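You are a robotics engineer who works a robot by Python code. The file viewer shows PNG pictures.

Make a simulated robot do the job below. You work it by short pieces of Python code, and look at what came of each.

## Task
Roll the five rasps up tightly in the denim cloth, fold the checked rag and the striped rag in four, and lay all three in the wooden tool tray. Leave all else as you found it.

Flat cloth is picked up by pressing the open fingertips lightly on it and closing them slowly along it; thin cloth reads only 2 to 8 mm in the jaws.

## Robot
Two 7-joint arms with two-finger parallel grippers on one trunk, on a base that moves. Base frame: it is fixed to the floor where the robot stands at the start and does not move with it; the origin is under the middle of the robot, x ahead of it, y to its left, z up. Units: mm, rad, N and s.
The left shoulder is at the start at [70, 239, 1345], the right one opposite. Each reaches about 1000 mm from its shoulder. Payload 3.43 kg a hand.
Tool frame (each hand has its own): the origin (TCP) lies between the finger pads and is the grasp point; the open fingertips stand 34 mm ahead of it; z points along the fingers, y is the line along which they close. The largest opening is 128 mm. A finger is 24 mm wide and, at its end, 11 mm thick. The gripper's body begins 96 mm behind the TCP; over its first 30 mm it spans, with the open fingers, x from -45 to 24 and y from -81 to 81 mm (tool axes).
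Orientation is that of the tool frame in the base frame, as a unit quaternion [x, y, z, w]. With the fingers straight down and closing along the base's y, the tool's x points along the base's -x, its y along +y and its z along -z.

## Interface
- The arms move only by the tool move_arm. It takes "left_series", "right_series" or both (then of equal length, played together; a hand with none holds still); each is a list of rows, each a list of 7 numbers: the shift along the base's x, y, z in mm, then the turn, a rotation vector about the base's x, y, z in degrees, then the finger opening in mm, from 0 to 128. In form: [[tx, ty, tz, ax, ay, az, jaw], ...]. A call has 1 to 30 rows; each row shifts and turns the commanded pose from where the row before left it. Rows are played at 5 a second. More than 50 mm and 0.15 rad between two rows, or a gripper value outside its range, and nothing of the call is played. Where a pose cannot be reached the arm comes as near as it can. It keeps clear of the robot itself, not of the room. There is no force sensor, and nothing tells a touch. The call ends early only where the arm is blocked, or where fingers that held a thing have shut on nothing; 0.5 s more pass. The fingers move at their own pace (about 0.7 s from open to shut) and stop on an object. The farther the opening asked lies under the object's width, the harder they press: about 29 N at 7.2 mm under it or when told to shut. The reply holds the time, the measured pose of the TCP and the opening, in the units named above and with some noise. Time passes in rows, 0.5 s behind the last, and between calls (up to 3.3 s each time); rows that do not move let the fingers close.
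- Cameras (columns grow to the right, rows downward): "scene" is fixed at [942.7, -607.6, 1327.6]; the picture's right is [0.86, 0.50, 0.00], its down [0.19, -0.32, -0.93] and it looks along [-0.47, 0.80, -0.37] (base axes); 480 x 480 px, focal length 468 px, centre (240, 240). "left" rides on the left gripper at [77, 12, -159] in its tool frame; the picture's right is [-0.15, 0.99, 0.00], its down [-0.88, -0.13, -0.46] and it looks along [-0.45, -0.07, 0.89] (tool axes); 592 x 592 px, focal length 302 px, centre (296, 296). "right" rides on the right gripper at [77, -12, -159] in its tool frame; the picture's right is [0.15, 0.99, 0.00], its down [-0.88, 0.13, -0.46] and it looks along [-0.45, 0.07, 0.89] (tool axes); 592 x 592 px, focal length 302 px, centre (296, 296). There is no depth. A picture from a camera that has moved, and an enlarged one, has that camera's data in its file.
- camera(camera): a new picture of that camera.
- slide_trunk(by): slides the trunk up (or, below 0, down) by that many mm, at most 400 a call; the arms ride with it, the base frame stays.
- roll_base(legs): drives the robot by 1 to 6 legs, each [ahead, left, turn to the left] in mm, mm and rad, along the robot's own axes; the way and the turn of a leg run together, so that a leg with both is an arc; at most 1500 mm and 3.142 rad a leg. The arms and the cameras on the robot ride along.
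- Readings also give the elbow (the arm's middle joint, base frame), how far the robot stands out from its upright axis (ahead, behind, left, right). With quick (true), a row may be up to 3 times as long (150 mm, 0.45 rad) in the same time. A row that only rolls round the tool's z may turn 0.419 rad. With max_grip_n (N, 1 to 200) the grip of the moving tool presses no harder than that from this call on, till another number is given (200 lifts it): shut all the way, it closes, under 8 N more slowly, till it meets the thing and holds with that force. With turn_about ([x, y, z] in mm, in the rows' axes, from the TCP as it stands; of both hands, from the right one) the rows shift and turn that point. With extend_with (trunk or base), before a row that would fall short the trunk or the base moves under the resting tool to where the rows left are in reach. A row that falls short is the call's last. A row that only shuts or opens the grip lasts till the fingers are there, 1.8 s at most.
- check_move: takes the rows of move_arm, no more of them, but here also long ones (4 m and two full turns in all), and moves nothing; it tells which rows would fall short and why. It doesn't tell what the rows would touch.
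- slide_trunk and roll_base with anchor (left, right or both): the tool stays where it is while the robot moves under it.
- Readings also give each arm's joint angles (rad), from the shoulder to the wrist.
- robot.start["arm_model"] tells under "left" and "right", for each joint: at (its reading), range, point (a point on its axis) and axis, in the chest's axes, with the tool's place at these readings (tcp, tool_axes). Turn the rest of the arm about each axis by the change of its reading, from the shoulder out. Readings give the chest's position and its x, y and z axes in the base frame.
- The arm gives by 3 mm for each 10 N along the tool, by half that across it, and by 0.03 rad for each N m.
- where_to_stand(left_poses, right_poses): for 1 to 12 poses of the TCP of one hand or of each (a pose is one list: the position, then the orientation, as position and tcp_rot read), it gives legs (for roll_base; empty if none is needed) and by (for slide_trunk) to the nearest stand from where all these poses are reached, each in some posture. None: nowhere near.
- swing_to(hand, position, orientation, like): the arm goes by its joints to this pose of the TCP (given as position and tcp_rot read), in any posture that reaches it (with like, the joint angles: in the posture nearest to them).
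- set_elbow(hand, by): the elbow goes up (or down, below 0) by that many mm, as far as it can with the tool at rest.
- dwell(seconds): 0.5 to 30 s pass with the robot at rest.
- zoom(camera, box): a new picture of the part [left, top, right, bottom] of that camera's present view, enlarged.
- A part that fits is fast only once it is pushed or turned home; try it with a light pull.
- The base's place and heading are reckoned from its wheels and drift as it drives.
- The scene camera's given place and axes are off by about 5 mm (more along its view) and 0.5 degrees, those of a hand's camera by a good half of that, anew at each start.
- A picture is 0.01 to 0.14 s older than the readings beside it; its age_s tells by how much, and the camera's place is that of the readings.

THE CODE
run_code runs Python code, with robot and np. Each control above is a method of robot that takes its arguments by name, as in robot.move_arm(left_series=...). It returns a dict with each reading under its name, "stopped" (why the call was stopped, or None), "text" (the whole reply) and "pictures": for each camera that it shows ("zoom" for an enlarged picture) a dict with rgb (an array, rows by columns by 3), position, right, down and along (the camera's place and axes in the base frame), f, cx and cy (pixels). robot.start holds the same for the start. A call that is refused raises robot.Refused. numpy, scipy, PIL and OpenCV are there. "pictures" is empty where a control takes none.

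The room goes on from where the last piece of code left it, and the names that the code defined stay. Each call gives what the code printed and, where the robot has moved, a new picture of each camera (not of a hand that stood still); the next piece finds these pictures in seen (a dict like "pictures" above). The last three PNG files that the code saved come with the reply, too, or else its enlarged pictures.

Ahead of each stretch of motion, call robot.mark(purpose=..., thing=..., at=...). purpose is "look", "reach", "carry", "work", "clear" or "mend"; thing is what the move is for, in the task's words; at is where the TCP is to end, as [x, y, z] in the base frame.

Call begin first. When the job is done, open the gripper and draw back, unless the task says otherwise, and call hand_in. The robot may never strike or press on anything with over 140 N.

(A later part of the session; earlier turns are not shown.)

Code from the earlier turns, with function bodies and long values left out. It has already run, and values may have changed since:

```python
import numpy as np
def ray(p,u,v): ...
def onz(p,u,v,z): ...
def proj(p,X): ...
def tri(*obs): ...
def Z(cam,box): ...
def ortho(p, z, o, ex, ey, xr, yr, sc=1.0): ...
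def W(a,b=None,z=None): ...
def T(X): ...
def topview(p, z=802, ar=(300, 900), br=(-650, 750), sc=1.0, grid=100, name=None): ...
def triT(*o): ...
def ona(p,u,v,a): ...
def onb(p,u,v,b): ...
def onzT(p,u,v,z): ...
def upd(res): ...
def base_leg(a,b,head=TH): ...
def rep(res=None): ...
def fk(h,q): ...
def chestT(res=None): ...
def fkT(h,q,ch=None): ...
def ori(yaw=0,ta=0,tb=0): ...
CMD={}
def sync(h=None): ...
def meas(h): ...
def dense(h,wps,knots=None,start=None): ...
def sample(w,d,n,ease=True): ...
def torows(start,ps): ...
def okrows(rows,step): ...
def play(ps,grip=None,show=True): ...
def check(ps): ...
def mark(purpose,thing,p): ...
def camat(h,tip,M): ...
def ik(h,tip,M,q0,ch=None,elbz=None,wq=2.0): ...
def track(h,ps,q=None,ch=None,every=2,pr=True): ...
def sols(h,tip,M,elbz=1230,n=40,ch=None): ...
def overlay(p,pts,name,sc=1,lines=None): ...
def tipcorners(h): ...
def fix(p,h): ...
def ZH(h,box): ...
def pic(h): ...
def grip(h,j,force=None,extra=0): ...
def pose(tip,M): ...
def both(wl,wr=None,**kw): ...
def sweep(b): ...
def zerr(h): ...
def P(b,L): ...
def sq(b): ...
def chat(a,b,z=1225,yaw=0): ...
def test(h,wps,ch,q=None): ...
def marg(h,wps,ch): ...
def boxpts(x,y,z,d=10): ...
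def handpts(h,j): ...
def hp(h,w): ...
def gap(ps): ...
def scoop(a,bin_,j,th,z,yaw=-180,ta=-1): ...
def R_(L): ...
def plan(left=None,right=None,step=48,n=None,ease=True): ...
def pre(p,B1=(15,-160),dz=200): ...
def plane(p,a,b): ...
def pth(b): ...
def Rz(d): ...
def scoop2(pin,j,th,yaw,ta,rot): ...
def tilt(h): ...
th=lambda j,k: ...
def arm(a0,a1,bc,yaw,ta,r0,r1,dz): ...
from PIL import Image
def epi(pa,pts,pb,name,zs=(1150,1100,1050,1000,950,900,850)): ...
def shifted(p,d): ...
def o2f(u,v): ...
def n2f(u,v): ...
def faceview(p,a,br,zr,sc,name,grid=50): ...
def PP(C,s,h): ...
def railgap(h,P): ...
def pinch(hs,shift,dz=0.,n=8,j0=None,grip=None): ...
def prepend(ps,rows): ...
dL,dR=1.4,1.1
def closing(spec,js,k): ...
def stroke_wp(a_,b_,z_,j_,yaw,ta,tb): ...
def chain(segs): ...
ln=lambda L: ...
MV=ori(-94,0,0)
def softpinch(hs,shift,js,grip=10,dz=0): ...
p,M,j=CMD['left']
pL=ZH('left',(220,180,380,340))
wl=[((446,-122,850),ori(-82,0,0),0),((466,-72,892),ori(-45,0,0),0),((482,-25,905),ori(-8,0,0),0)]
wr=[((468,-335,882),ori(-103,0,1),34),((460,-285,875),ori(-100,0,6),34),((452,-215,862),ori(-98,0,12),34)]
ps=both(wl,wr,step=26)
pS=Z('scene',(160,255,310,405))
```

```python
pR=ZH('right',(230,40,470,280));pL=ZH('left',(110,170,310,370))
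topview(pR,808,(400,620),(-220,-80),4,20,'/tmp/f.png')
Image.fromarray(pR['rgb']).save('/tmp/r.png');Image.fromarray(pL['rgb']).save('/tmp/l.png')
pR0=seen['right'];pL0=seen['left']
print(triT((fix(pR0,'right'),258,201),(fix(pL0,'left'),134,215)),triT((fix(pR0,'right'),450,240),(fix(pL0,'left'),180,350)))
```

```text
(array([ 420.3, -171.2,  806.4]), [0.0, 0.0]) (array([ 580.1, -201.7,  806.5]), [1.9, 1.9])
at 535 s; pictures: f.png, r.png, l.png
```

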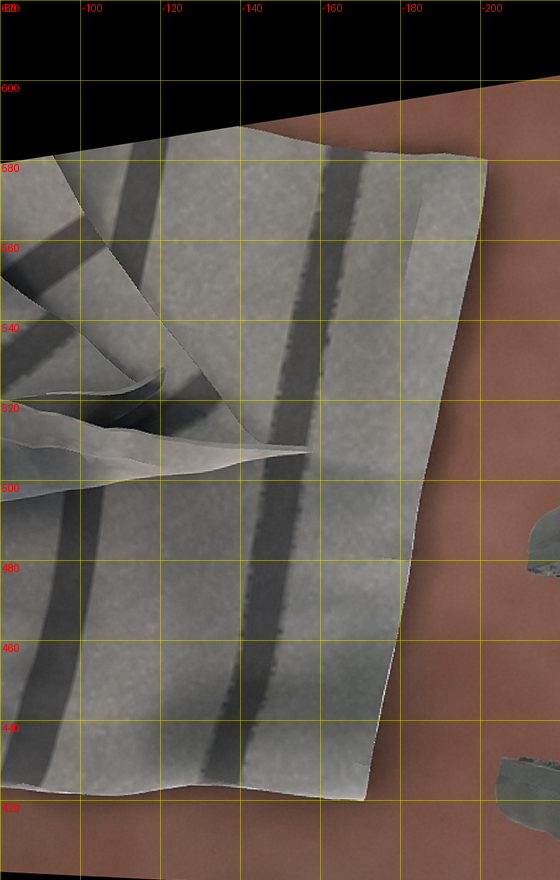

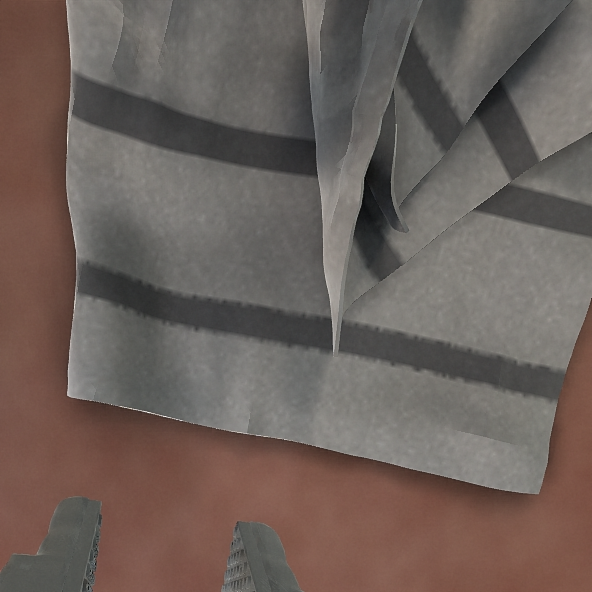

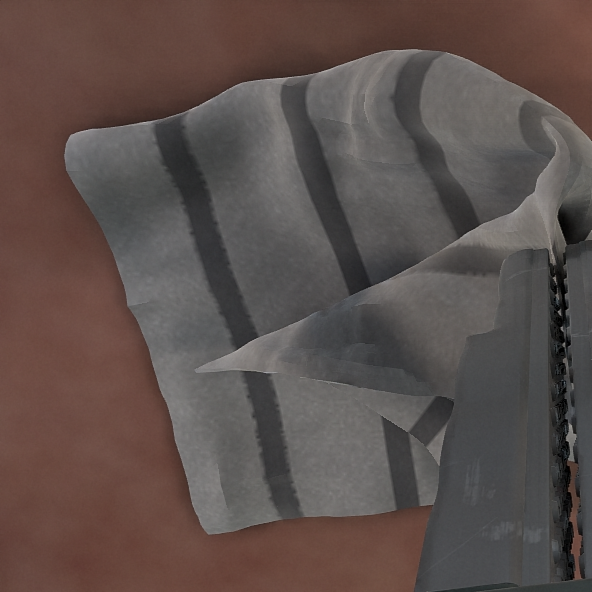

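```python
pin=np.array((449,-148,801.5+2.3+dR));j=32
w=scoop2(pin,j,th(j,2.0),-180,11,86)
wr=[(w[0]+[0,-6,28],w[1],j),w]
ps=both(None,wr,step=20);print(gap(ps));check(ps)
mark('reach','striped rag',w[0])
if min(gap(ps))>=24:
    res=play(ps,grip=200)
    ps=closing({'right':(pin,-180,11,86)},[27,22,17,12,8],2.0);print(gap(ps));res=play(ps)
    p,M,j=CMD['right'];res=play({'right':[[p+[0,0,.6],M,1.],[p+[0,0,.6],M,1.]]},grip=14)
pR=ZH('right',(220,180,380,340));Image.fromarray(pR['rgb']).save('/tmp/r.png')
```

```text
[47, 34, 17, 5, 2, 5, 6, 6]
8 rows: every row is in reach
at 535 s; pictures: scene, r.png
```

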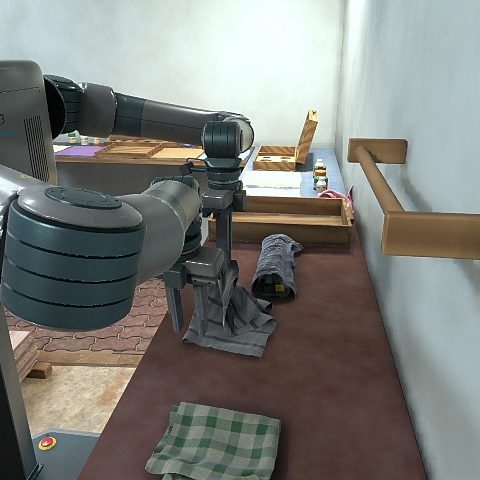

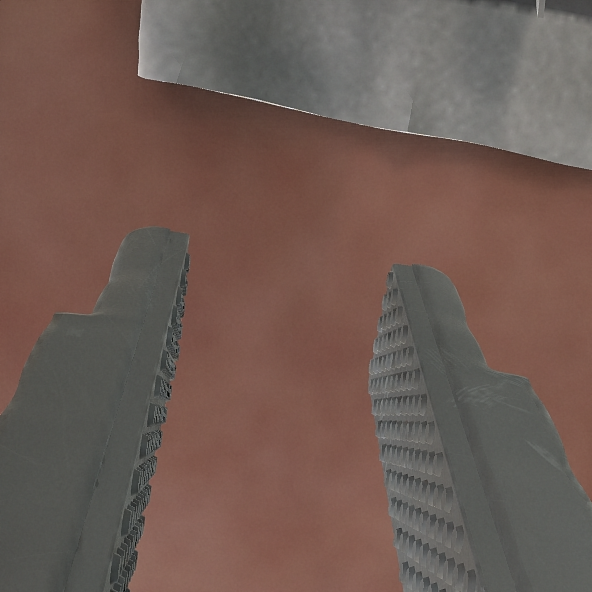

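```python
for yawL,tbL,taL in [(-8,-18,0),(10,-18,0),(10,-22,-5),(25,-22,-5),(0,-20,-8)]:
    MLx=ori(yawL,taL,tbL)
    wl=[((484,-23,906),MLx,0),((484,-23,906),MLx,0)]
    ps=both(wl,wr,step=20);print(yawL,tbL,taL,gap(ps))
```

```text
-8 -18 0 [51, 45, 38, 38, 41, 41, 41]
10 -18 0 [51, 45, 38, 36, 42, 43, 44]
10 -22 -5 [52, 49, 43, 47, 56, 58, 59]
25 -22 -5 [53, 50, 46, 47, 56, 67, 70, 71]
0 -20 -8 [52, 47, 42, 45, 53, 54, 55]
at 535 s; pictures: none, as the robot has not moved
```

```python
MLx=ori(10,-4,-20)
wl=[((484,-24,905),ori(6,-3,-17),0),((484,-24,905),MLx,0)]
ps=both(wl,wr,step=20);print(gap(ps));check(ps)
if min(gap(ps))>=24:
    res=play(ps)
    ps=closing({'right':(pin,-180,11,86)},[27,22,17,12,8],2.0);print(gap(ps));res=play(ps,grip=200)
    p,M,j=CMD['right'];res=play({'right':[[p+[0,0,.6],M,1.],[p+[0,0,.6],M,1.]]},grip=14)
pR=ZH('right',(220,180,380,340));Image.fromarray(pR['rgb']).save('/tmp/r.png')
```

```text
[51, 44, 36, 35, 42, 48, 53]
7 rows: every row is in reach
t 536.9 rows 7
left tip [483.8 -22.9 903.7] err [-0.2  0.7 -1.3] rot err 0.2 jaw 2.7 elb [ 369.6  378.  1113. ] q [1.17, 0.84, -1.25, 2.17, 1.52, -1.41, 1.43]
right tip [ 432.6 -146.5  803.6] err [-0.2 -1.1 -1.8] rot err 0.3 jaw 31.5 elb [ 485.  -521.4 1133. ] q [1.36, 0.37, -1.84, 2.19, -2.06, 1.26, 0.41]
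[52, 52, 52, 53, 54]
t 538.4 rows 5
right tip [ 444.8 -147.1  803.9] err [ 0.1 -0.9 -1.8] rot err 0.3 jaw 10.3 elb [ 484.9 -521.4 1134. ] q [1.36, 0.36, -1.84, 2.2, -2.11, 1.28, 0.42]
t 539.0 rows 2
right tip [ 444.7 -147.2  803.9] err [ 0.  -1.  -2.4] rot err 0.3 jaw 9.5 elb [ 484.9 -521.4 1134. ] q [1.36, 0.36, -1.84, 2.2, -2.11, 1.28, 0.42]
at 539 s; pictures: scene, right, left, r.png
```

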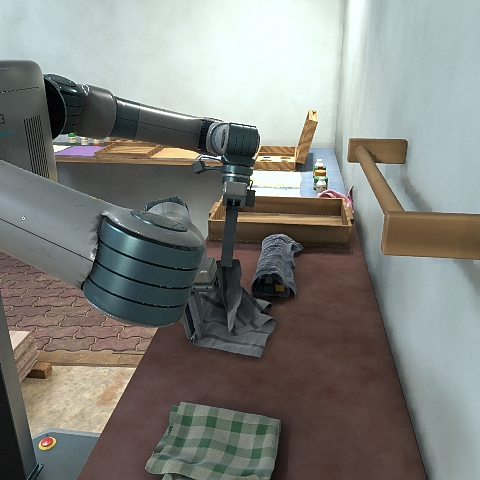

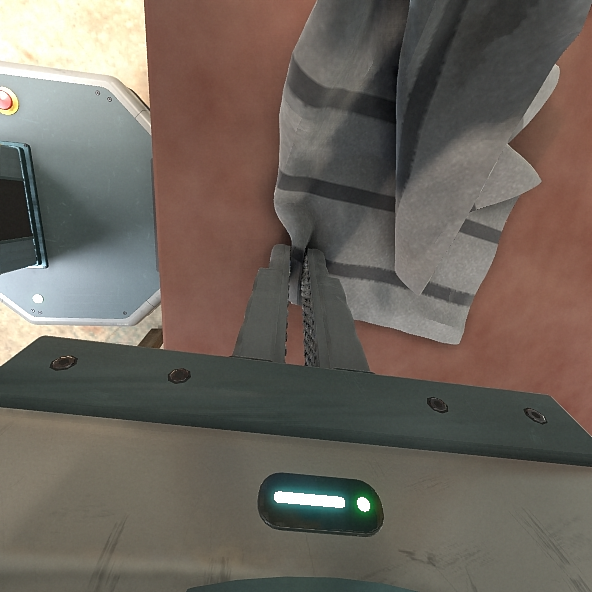

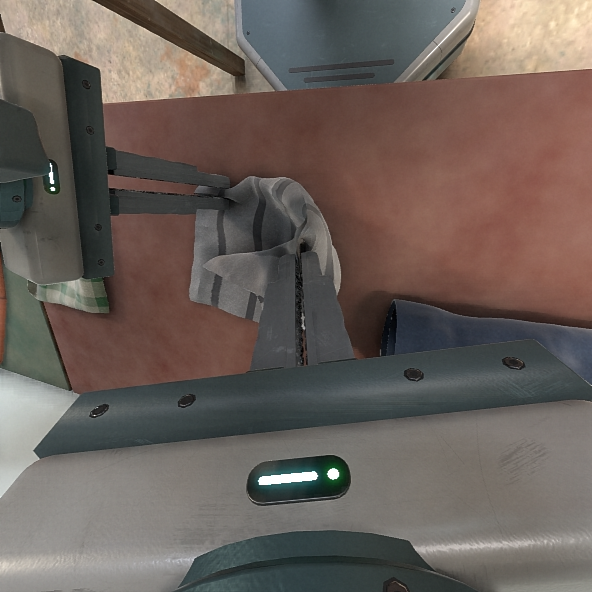

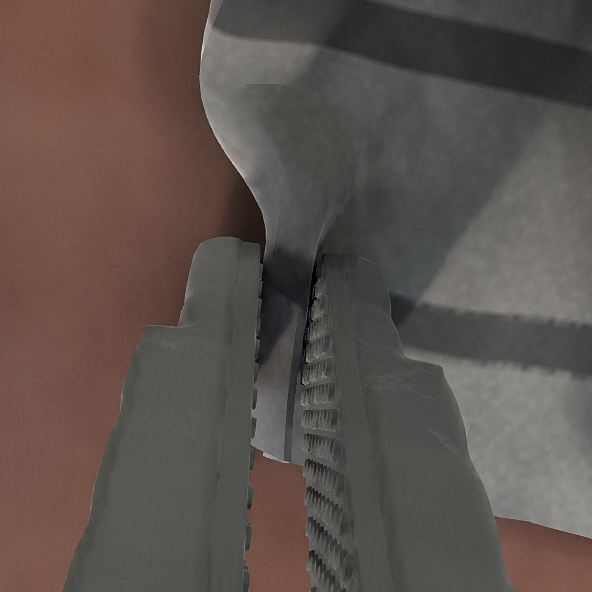

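```python
MLh=ori(84,0,-10);MRh=ori(-90,0,10)
wl=[((478,-28,925),ori(22,-3,-19),0),((455,-48,975),ori(55,-1,-14),0),((435,-72,1003),MLh,0)]
wr=[((443,-165,850),ori(-93,2,11),0),((438,-235,945),ori(-91,0,11),0),((435,-290,1003),MRh,0)]
ps=both(wl,wr,step=30);print(gap(ps),[int(np.linalg.norm(a_[0]-b_[0])) for a_,b_ in zip(ps['left'],ps['right'])]);check(ps)
mark('mend','striped rag',wl[-1][0])
if min(gap(ps))>=24: res=play(ps,grip=16)
pS=Z('scene',(90,230,270,410));Image.fromarray(pS['rgb']).resize((900,900),Image.LANCZOS).save('/tmp/s.png')
```

```text
[53, 51, 54, 61, 67, 65, 64, 62, 61, 61, 62, 62] [160, 158, 159, 164, 171, 179, 188, 195, 203, 209, 214, 216]
12 rows: every row is in reach
t 543.6 rows 12
left tip [ 435.2  -72.8 1002. ] err [ 0.2 -1.2 -1. ] rot err 0.2 jaw 2.7 elb [ 393.5  240.2 1476. ] q [2.3, 0.44, -2.31, 2.35, 1.87, -0.71, 3.01]
right tip [ 435.2 -290.1 1001.2] err [ 0.5 -1.6 -3. ] rot err 0.1 jaw 9.1 elb [ 409. -675. 1279.] q [1.74, 0.78, -1.62, 2.38, -1.45, 1.35, 0.04]
at 544 s; pictures: scene, right, left, s.png
```

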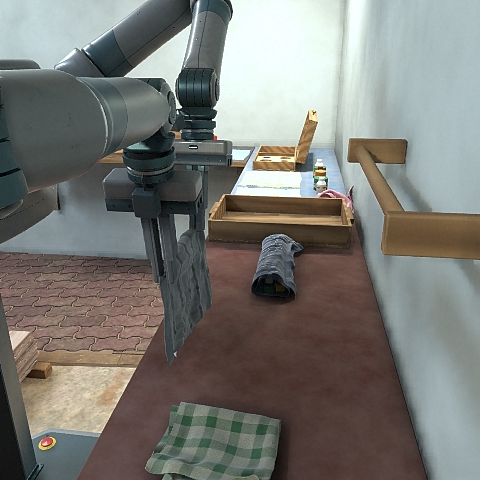

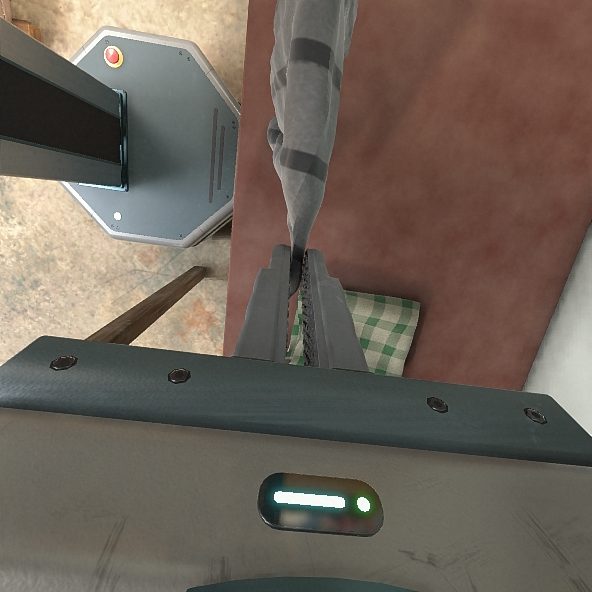

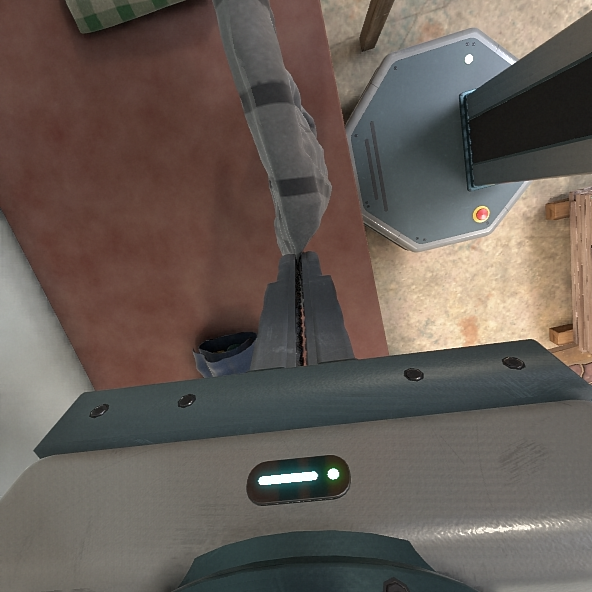

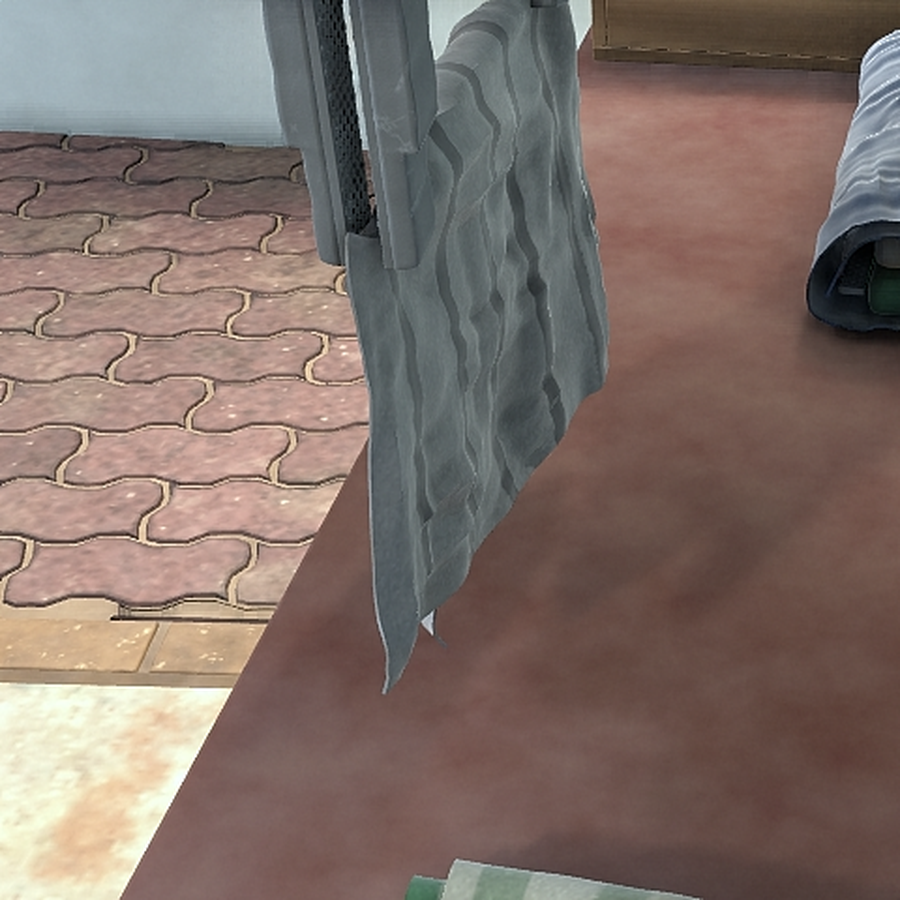

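```python
pR=ZH('right',(180,0,440,260));Image.fromarray(pR['rgb']).resize((900,900),Image.LANCZOS).save('/tmp/r.png')
pL=ZH('left',(150,0,410,260));Image.fromarray(pL['rgb']).resize((900,900),Image.LANCZOS).save('/tmp/l.png')
pS=Z('scene',(140,270,240,370));Image.fromarray(pS['rgb']).resize((900,900),Image.LANCZOS).save('/tmp/s.png')
```

```text
at 544 s; pictures: r.png, l.png, s.png
```

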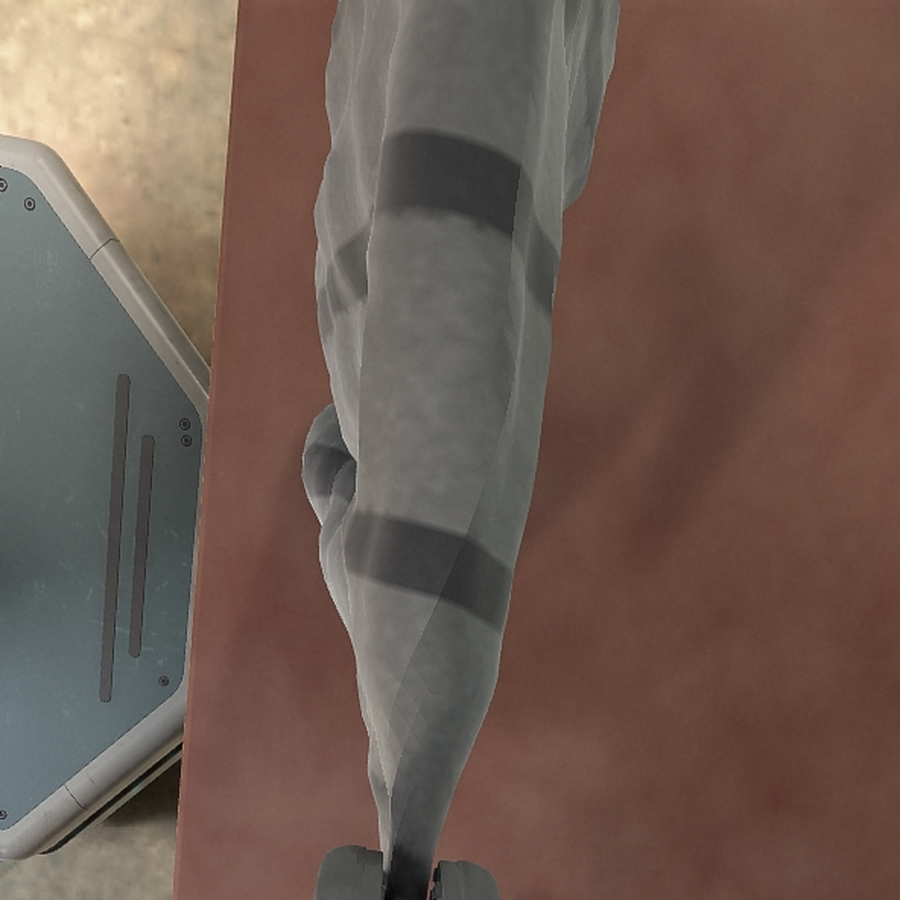

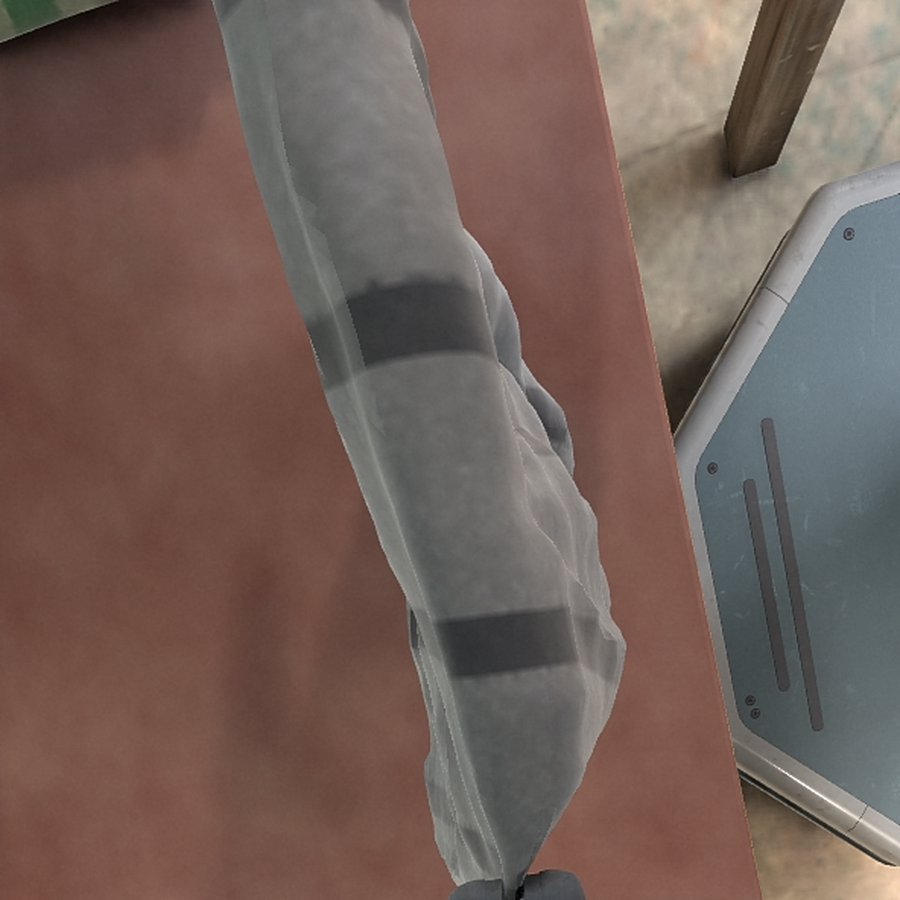

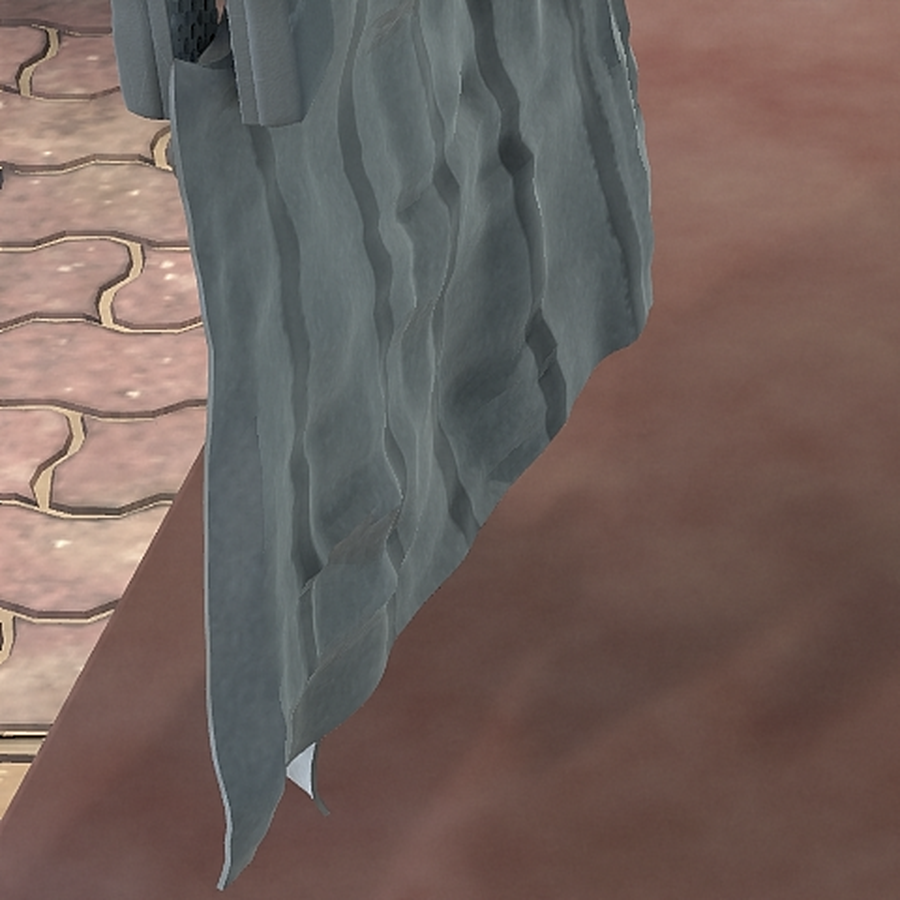

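```python
path=[(437,988),(455,964),(535,886),(598,826),(613,813)]
wl=[((a_,-72,z_),ori(84,0,-8),0) for a_,z_ in path]
wr=[((a_,-292,z_),ori(-90,0,8),0) for a_,z_ in path]
ps=both(wl,wr,step=22);print(min(gap(ps)),min(railgap('left',ps['left'])),min(railgap('right',ps['right'])));check(ps)
mark('work','striped rag',wl[-1][0])
res=play(ps)
pS=Z('scene',(160,280,310,430));Image.fromarray(pS['rgb']).resize((900,900),Image.LANCZOS).save('/tmp/s.png')
pL=pic('left');pR=pic('right')
A=topview(pL,806,(400,660),(-350,-10),2.4,50);B=topview(pR,806,(400,660),(-350,-10),2.4,50)
im=Image.new('RGB',(A.size[0],A.size[1]*2));im.paste(A,(0,0));im.paste(B,(0,A.size[1]));im.save('/tmp/f.png')
```

```text
51 47 62
15 rows: every row is in reach
t 547.9 rows 15
left tip [612.8 -72.5 813.1] err [-0.2 -0.9  0.1] rot err 0.2 jaw 2.7 elb [ 486.6  216.6 1275. ] q [1.74, 0.38, -2.24, 1.7, 1.73, -0.82, 2.66]
right tip [ 612.7 -292.   811.1] err [ 0.  -1.5 -3.1] rot err 0.4 jaw 9.1 elb [ 450.7 -616.5 1171. ] q [1.44, 0.61, -1.77, 1.74, -1.68, 1.18, -0.42]
at 548 s; pictures: scene, right, left, s.png, f.png
```

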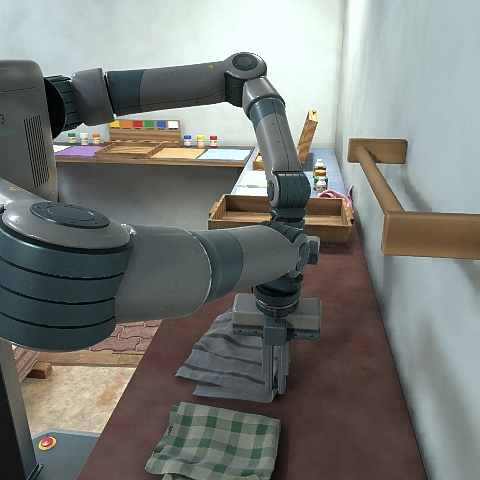

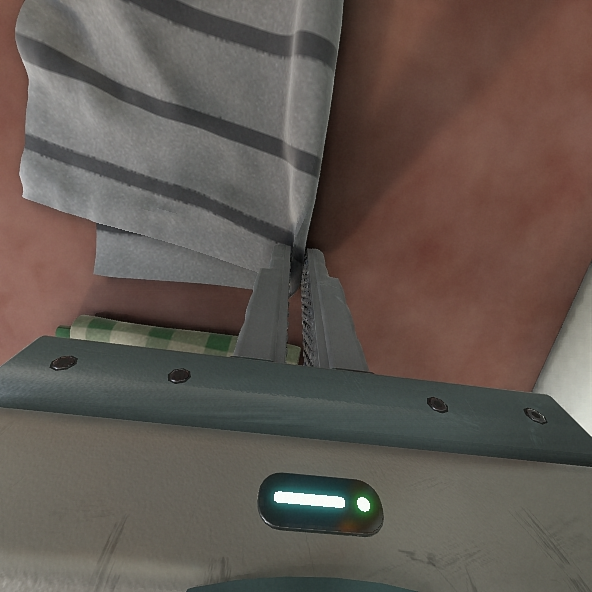

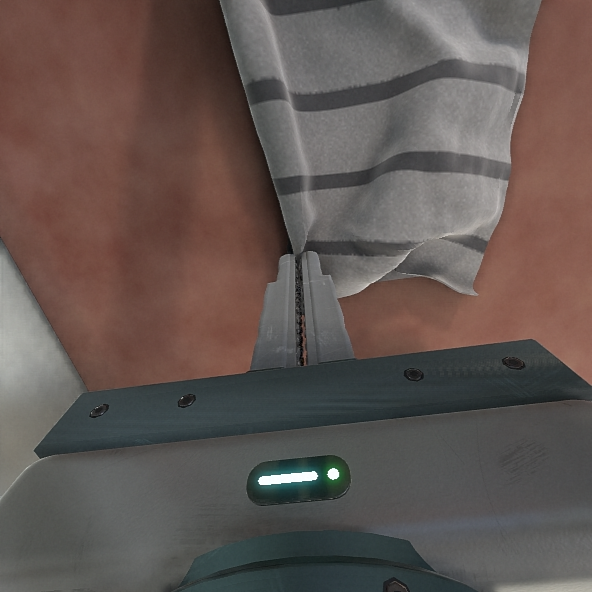

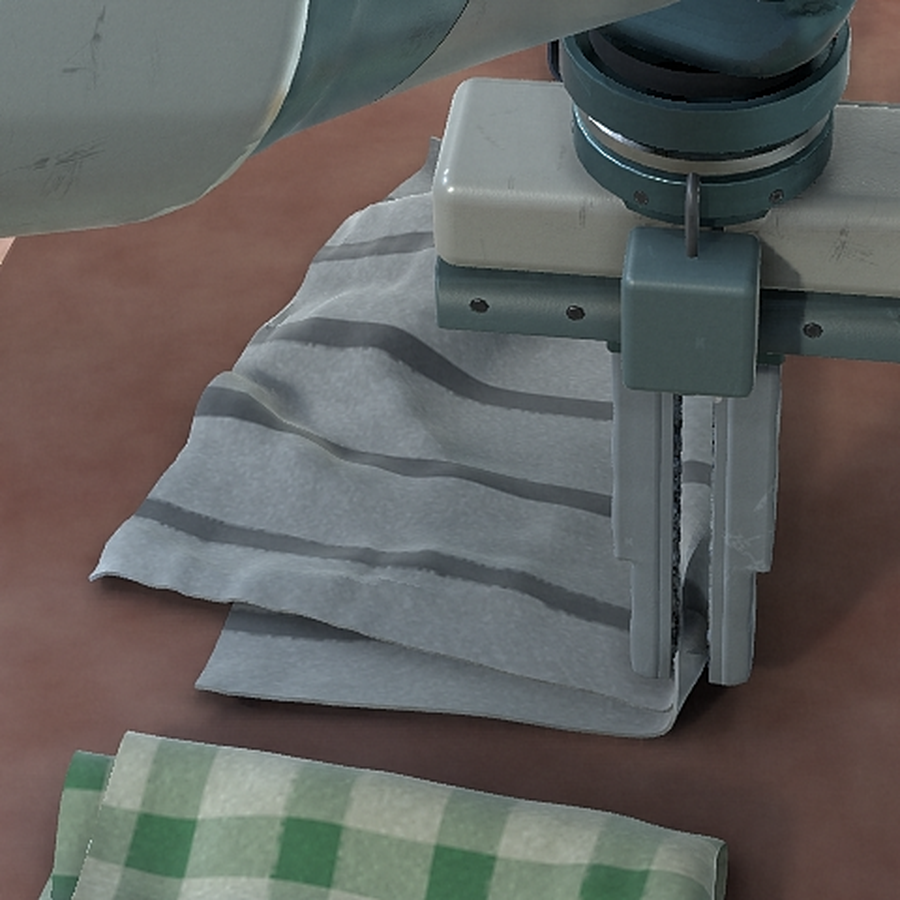

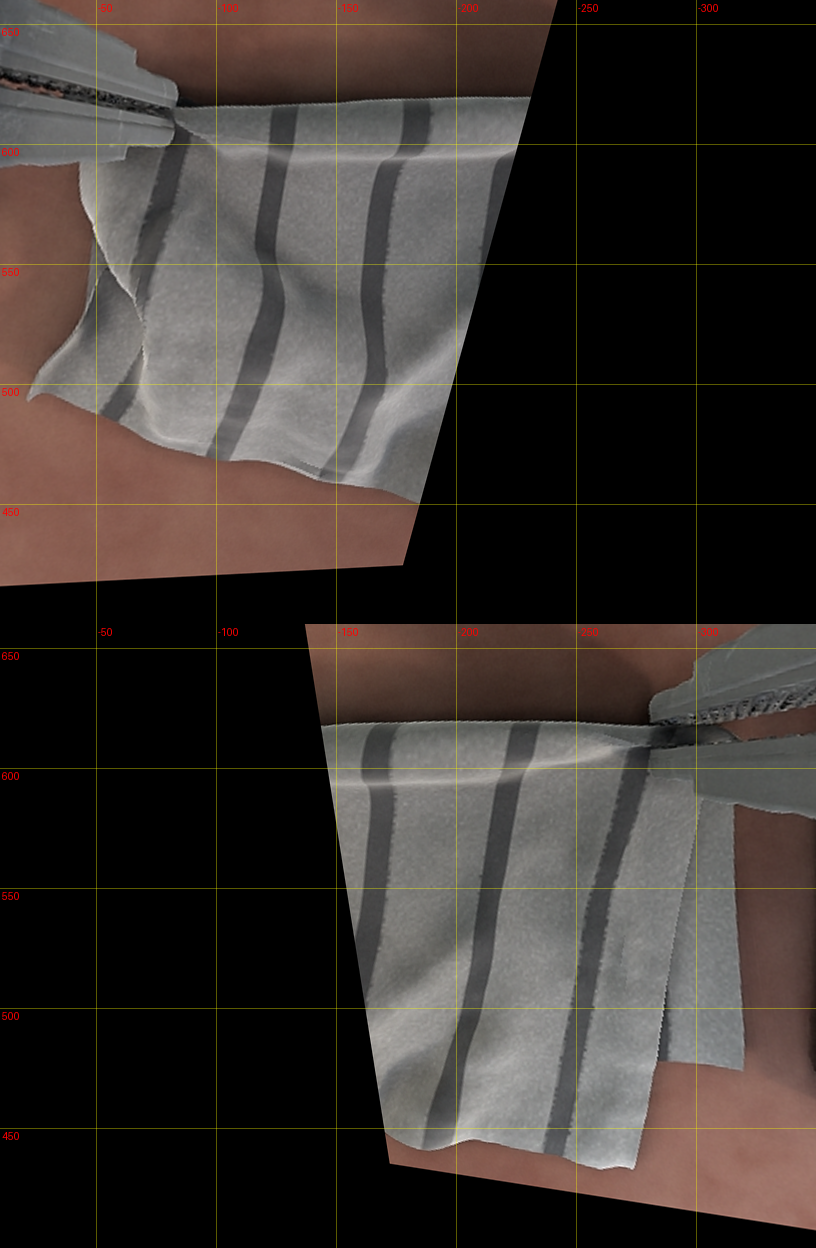

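```python
pL=ZH('left',(280,110,530,360));Image.fromarray(pL['rgb']).resize((1000,1000),Image.LANCZOS).save('/tmp/l.png')
pR=ZH('right',(230,200,380,350));Image.fromarray(pR['rgb']).resize((700,700),Image.LANCZOS).save('/tmp/r.png')
pS=Z('scene',(245,355,305,415));Image.fromarray(pS['rgb']).resize((700,700),Image.LANCZOS).save('/tmp/s.png')
```

```text
at 548 s; pictures: l.png, r.png, s.png
```

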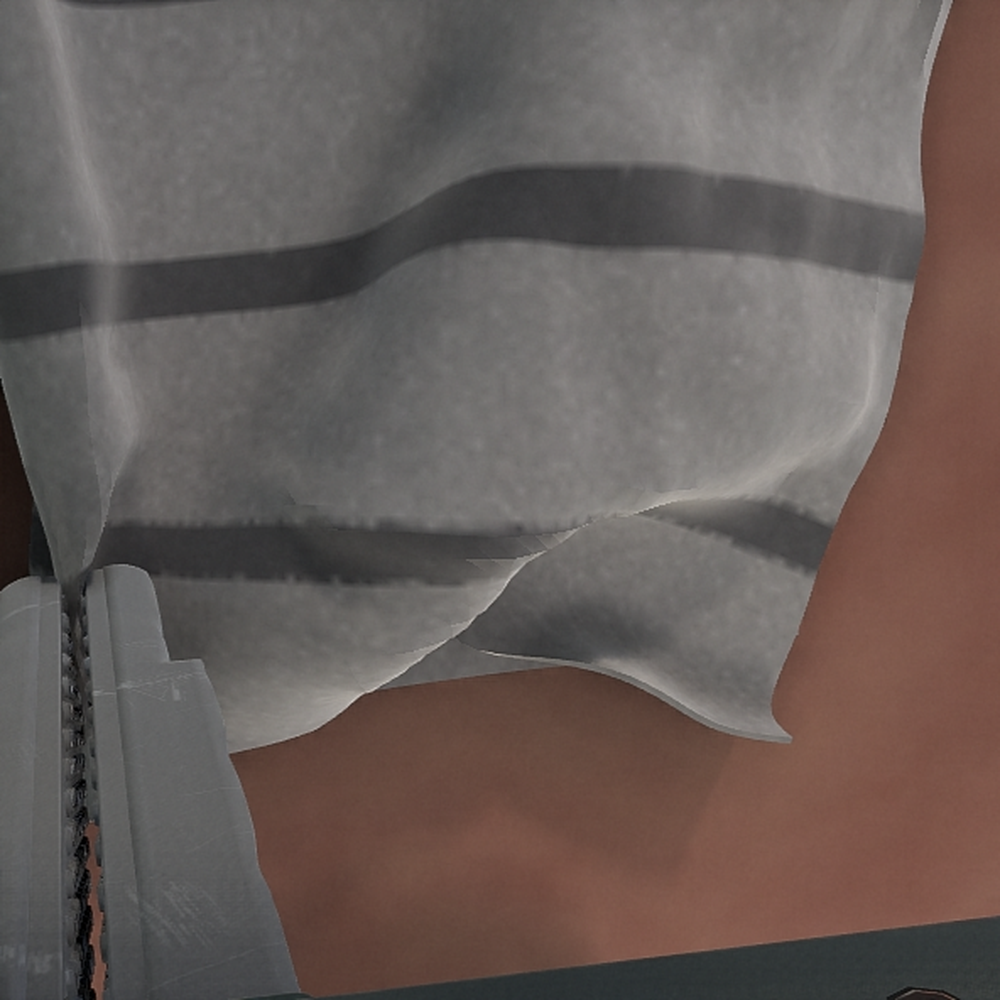

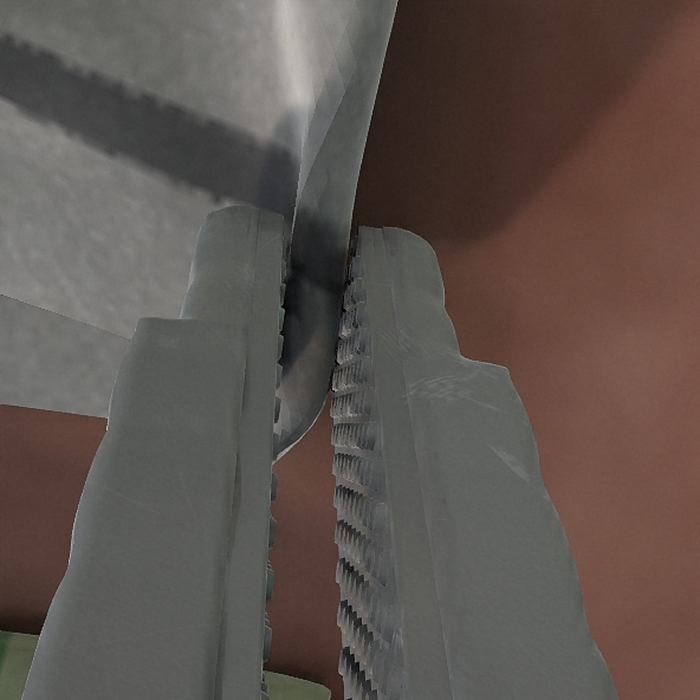

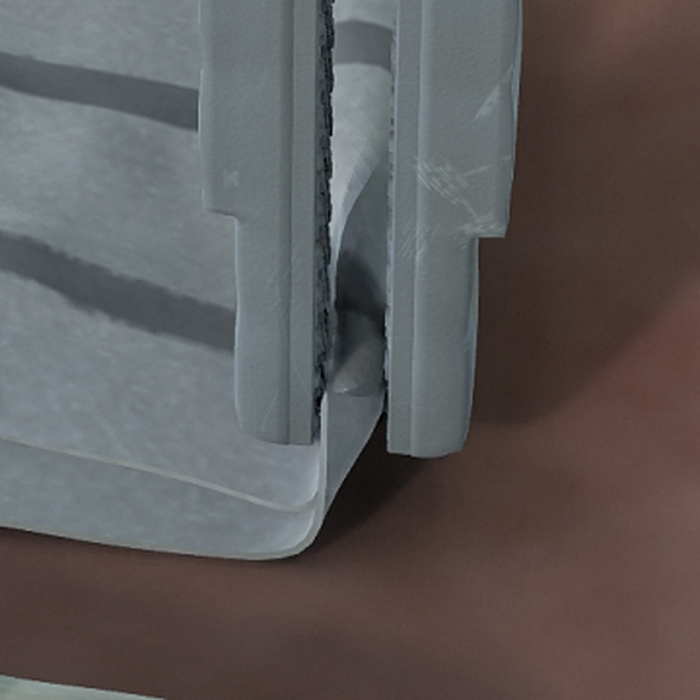

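```python
sc=seen['scene']
for nm,uv,bs in [('L2 corner',(167,368.6),(-325,-315,-305)),('L3 corner',(211,307),(-60,-48,-35)),('L3 hem',(206.5,309.5),(-90,-75)),('L1 corner',(179,359),(-290,-270,-250,-230))]:
    print(nm,[np.round(onb(sc,*uv,b_)).tolist() for b_ in bs])
pLf=pic('left');pRf=pic('right')
print(triT((pRf,22,197),(sc,175,377)),triT((pRf,94,274),(sc,192.5,394.5)))
print(triT((pLf,478,294),(sc,232,303)))
```

```text
L2 corner [[440.0, -325.0, 858.0], [437.0, -315.0, 850.0], [433.0, -305.0, 842.0]]
L3 corner [[460.0, -60.0, 821.0], [458.0, -48.0, 814.0], [455.0, -35.0, 806.0]]
L3 hem [[457.0, -90.0, 832.0], [453.0, -75.0, 823.0]]
L1 corner [[450.0, -290.0, 852.0], [444.0, -270.0, 837.0], [439.0, -250.0, 822.0], [433.0, -230.0, 807.0]]
(array([ 434.8, -274.5,  804.2]), [2.7, 2.7]) (array([ 476.9, -319. ,  806.9]), [1.7, 1.7])
(array([499.7, -27.5, 816.3]), [1.3, 1.3])
at 548 s; pictures: none, as the robot has not moved
```

```python
MLc=ori(78,0,-8);MRc=ori(-101,0,6)
wl=[((608,-72,845),ori(83,0,-8),26),((550,-55,868),ori(80,0,-8),32),((503,-45,850),MLc,34)]
wr=[((606,-290,845),ori(-91,0,8),26),((520,-272,868),ori(-97,0,7),32),((450,-255,846),MRc,34)]
ps=both(wl,wr,step=34)
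ps=prepend(ps,{h:[[CMD[h][0],CMD[h][1],24.]] for h in ps})
for h in ps:
    for r in ps[h]: r[2]=max(r[2],24.)
print(gap(ps));check(ps)
mark('reach','striped rag',(503,-45,807))
res=play(ps,grip=200)
pS=Z('scene',(160,280,310,430));Image.fromarray(pS['rgb']).resize((900,900),Image.LANCZOS).save('/tmp/s.png')
pL=ZH('left',(150,100,450,400));pR=ZH('right',(150,100,450,400))
A=topview(pL,810,(440,580),(-130,10),4,20);B=topview(pR,803,(400,540),(-340,-200),4,20)
im=Image.new('RGB',(A.size[0]+B.size[0],A.size[1]));im.paste(A,(0,0));im.paste(B,(A.size[0],0));im.save('/tmp/f.png')
```

```text
[51, 51, 50, 48, 47, 48, 46, 44, 43, 42]
10 rows: every row is in reach
t 550.8 rows 10
left tip [502.3 -44.6 849.1] err [-0.7  0.  -0.9] rot err 0.2 jaw 34.6 elb [ 454.5  285.2 1283. ] q [1.77, 0.56, -2.16, 2.12, 1.46, -0.93, 2.89]
right tip [ 449.8 -255.3  844.3] err [ 0.1 -1.8 -2.9] rot err 0.4 jaw 32.3 elb [ 452. -616. 1182.] q [1.47, 0.61, -1.81, 2.26, -1.84, 1.28, 0.31]
at 551 s; pictures: scene, right, left, s.png, f.png
```

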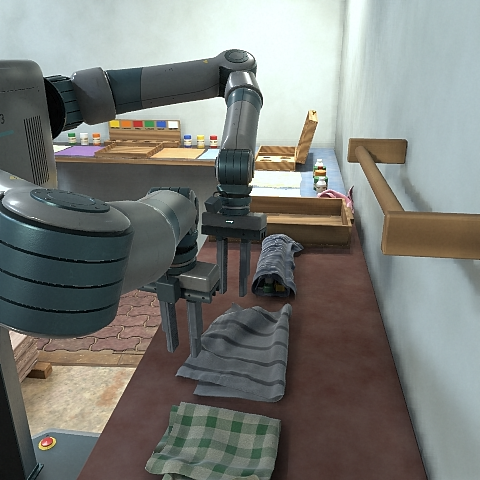

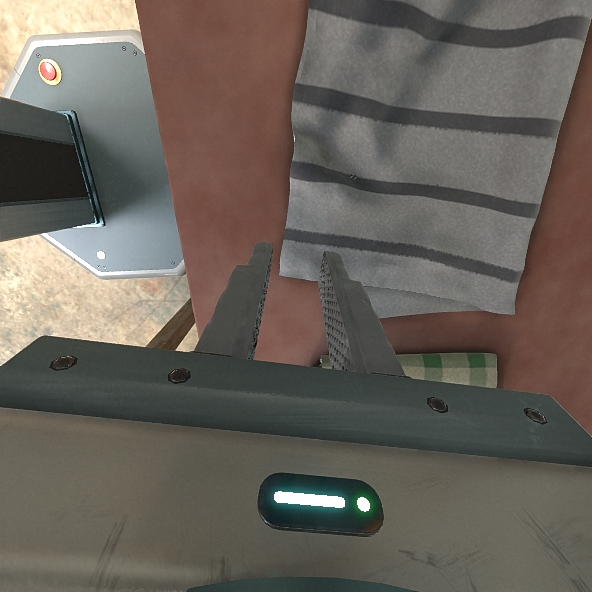

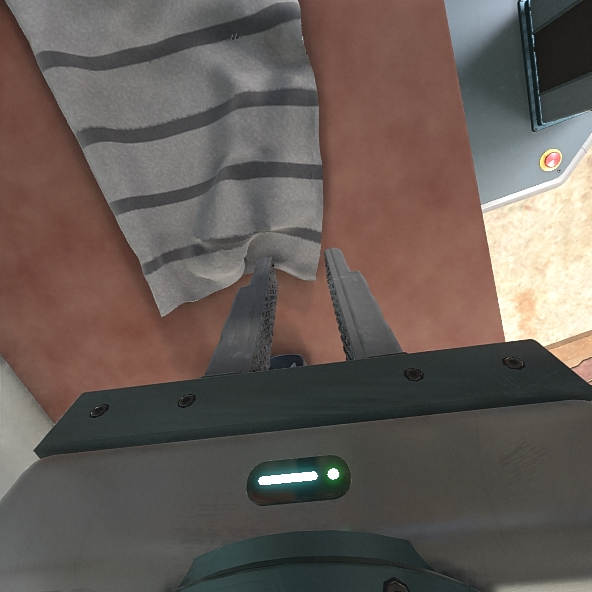

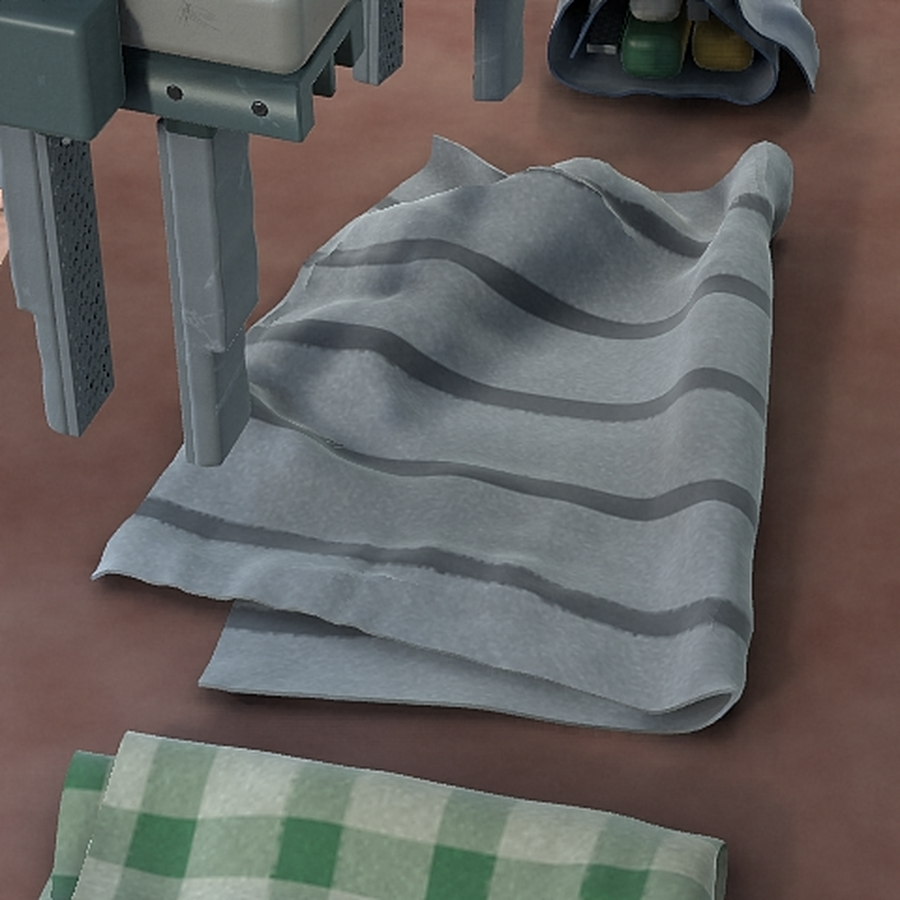

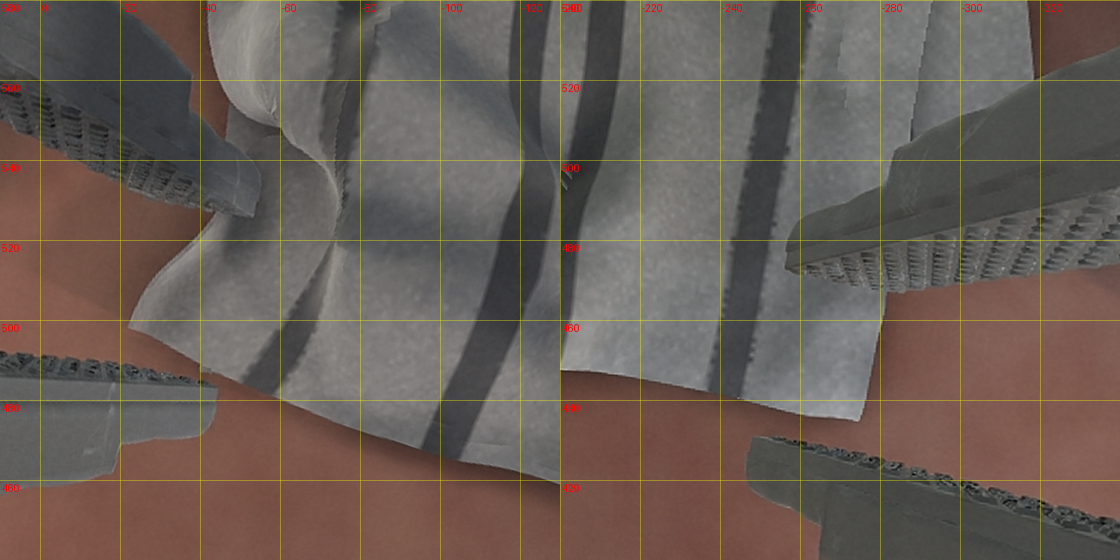

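```python
pinL=np.array((510,-50,806.3+dL));pinR=np.array((464,-259,801.1+dR));j=29
spec={'left':(pinL,0,-7,68),'right':(pinR,-180,5,80)}
wl=[scoop2(pinL,j,th(j,3.4),0,-7,68)];wr=[scoop2(pinR,j,th(j,1.2),-180,5,80)]
ps=both(wl,wr,step=16);print(gap(ps));res=play(ps)
js=[25,21,17,13,8]
ps={**closing({'left':spec['left']},js,3.4),**closing({'right':spec['right']},js,1.2)};print(gap(ps));res=play(ps)
pL=ZH('left',(220,180,380,340));pR=ZH('right',(220,180,380,340))
Image.fromarray(np.hstack([pL['rgb'],pR['rgb']])).save('/tmp/f.png')
```

```text
[41, 40, 39, 39]
t 552.4 rows 4
left tip [495.8 -44.5 805. ] err [-0.8 -0.3 -1.5] rot err 0.4 jaw 28.5 elb [ 455.9  291.2 1231. ] q [1.63, 0.58, -2.12, 2.12, 1.28, -0.97, 2.79]
right tip [ 449.7 -256.4  801.7] err [ 0.3 -1.4 -1.2] rot err 0.3 jaw 29.6 elb [ 454.4 -605.1 1154. ] q [1.4, 0.58, -1.87, 2.24, -2.0, 1.29, 0.35]
[39, 39, 39, 40, 41]
t 554.6 rows 5
left tip [506.2 -48.4 805.8] err [-0.1 -0.3 -1.2] rot err 0.1 jaw 7.2 elb [ 446.3  307.2 1212. ] q [1.56, 0.62, -2.06, 2.15, 1.12, -1.0, 2.84]
right tip [ 459.3 -257.9  802. ] err [-0.5 -1.1 -1.1] rot err 0.3 jaw 8.4 elb [ 453.1 -605.6 1157. ] q [1.4, 0.58, -1.88, 2.23, -2.04, 1.29, 0.35]
at 555 s; pictures: scene, right, left, f.png
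```

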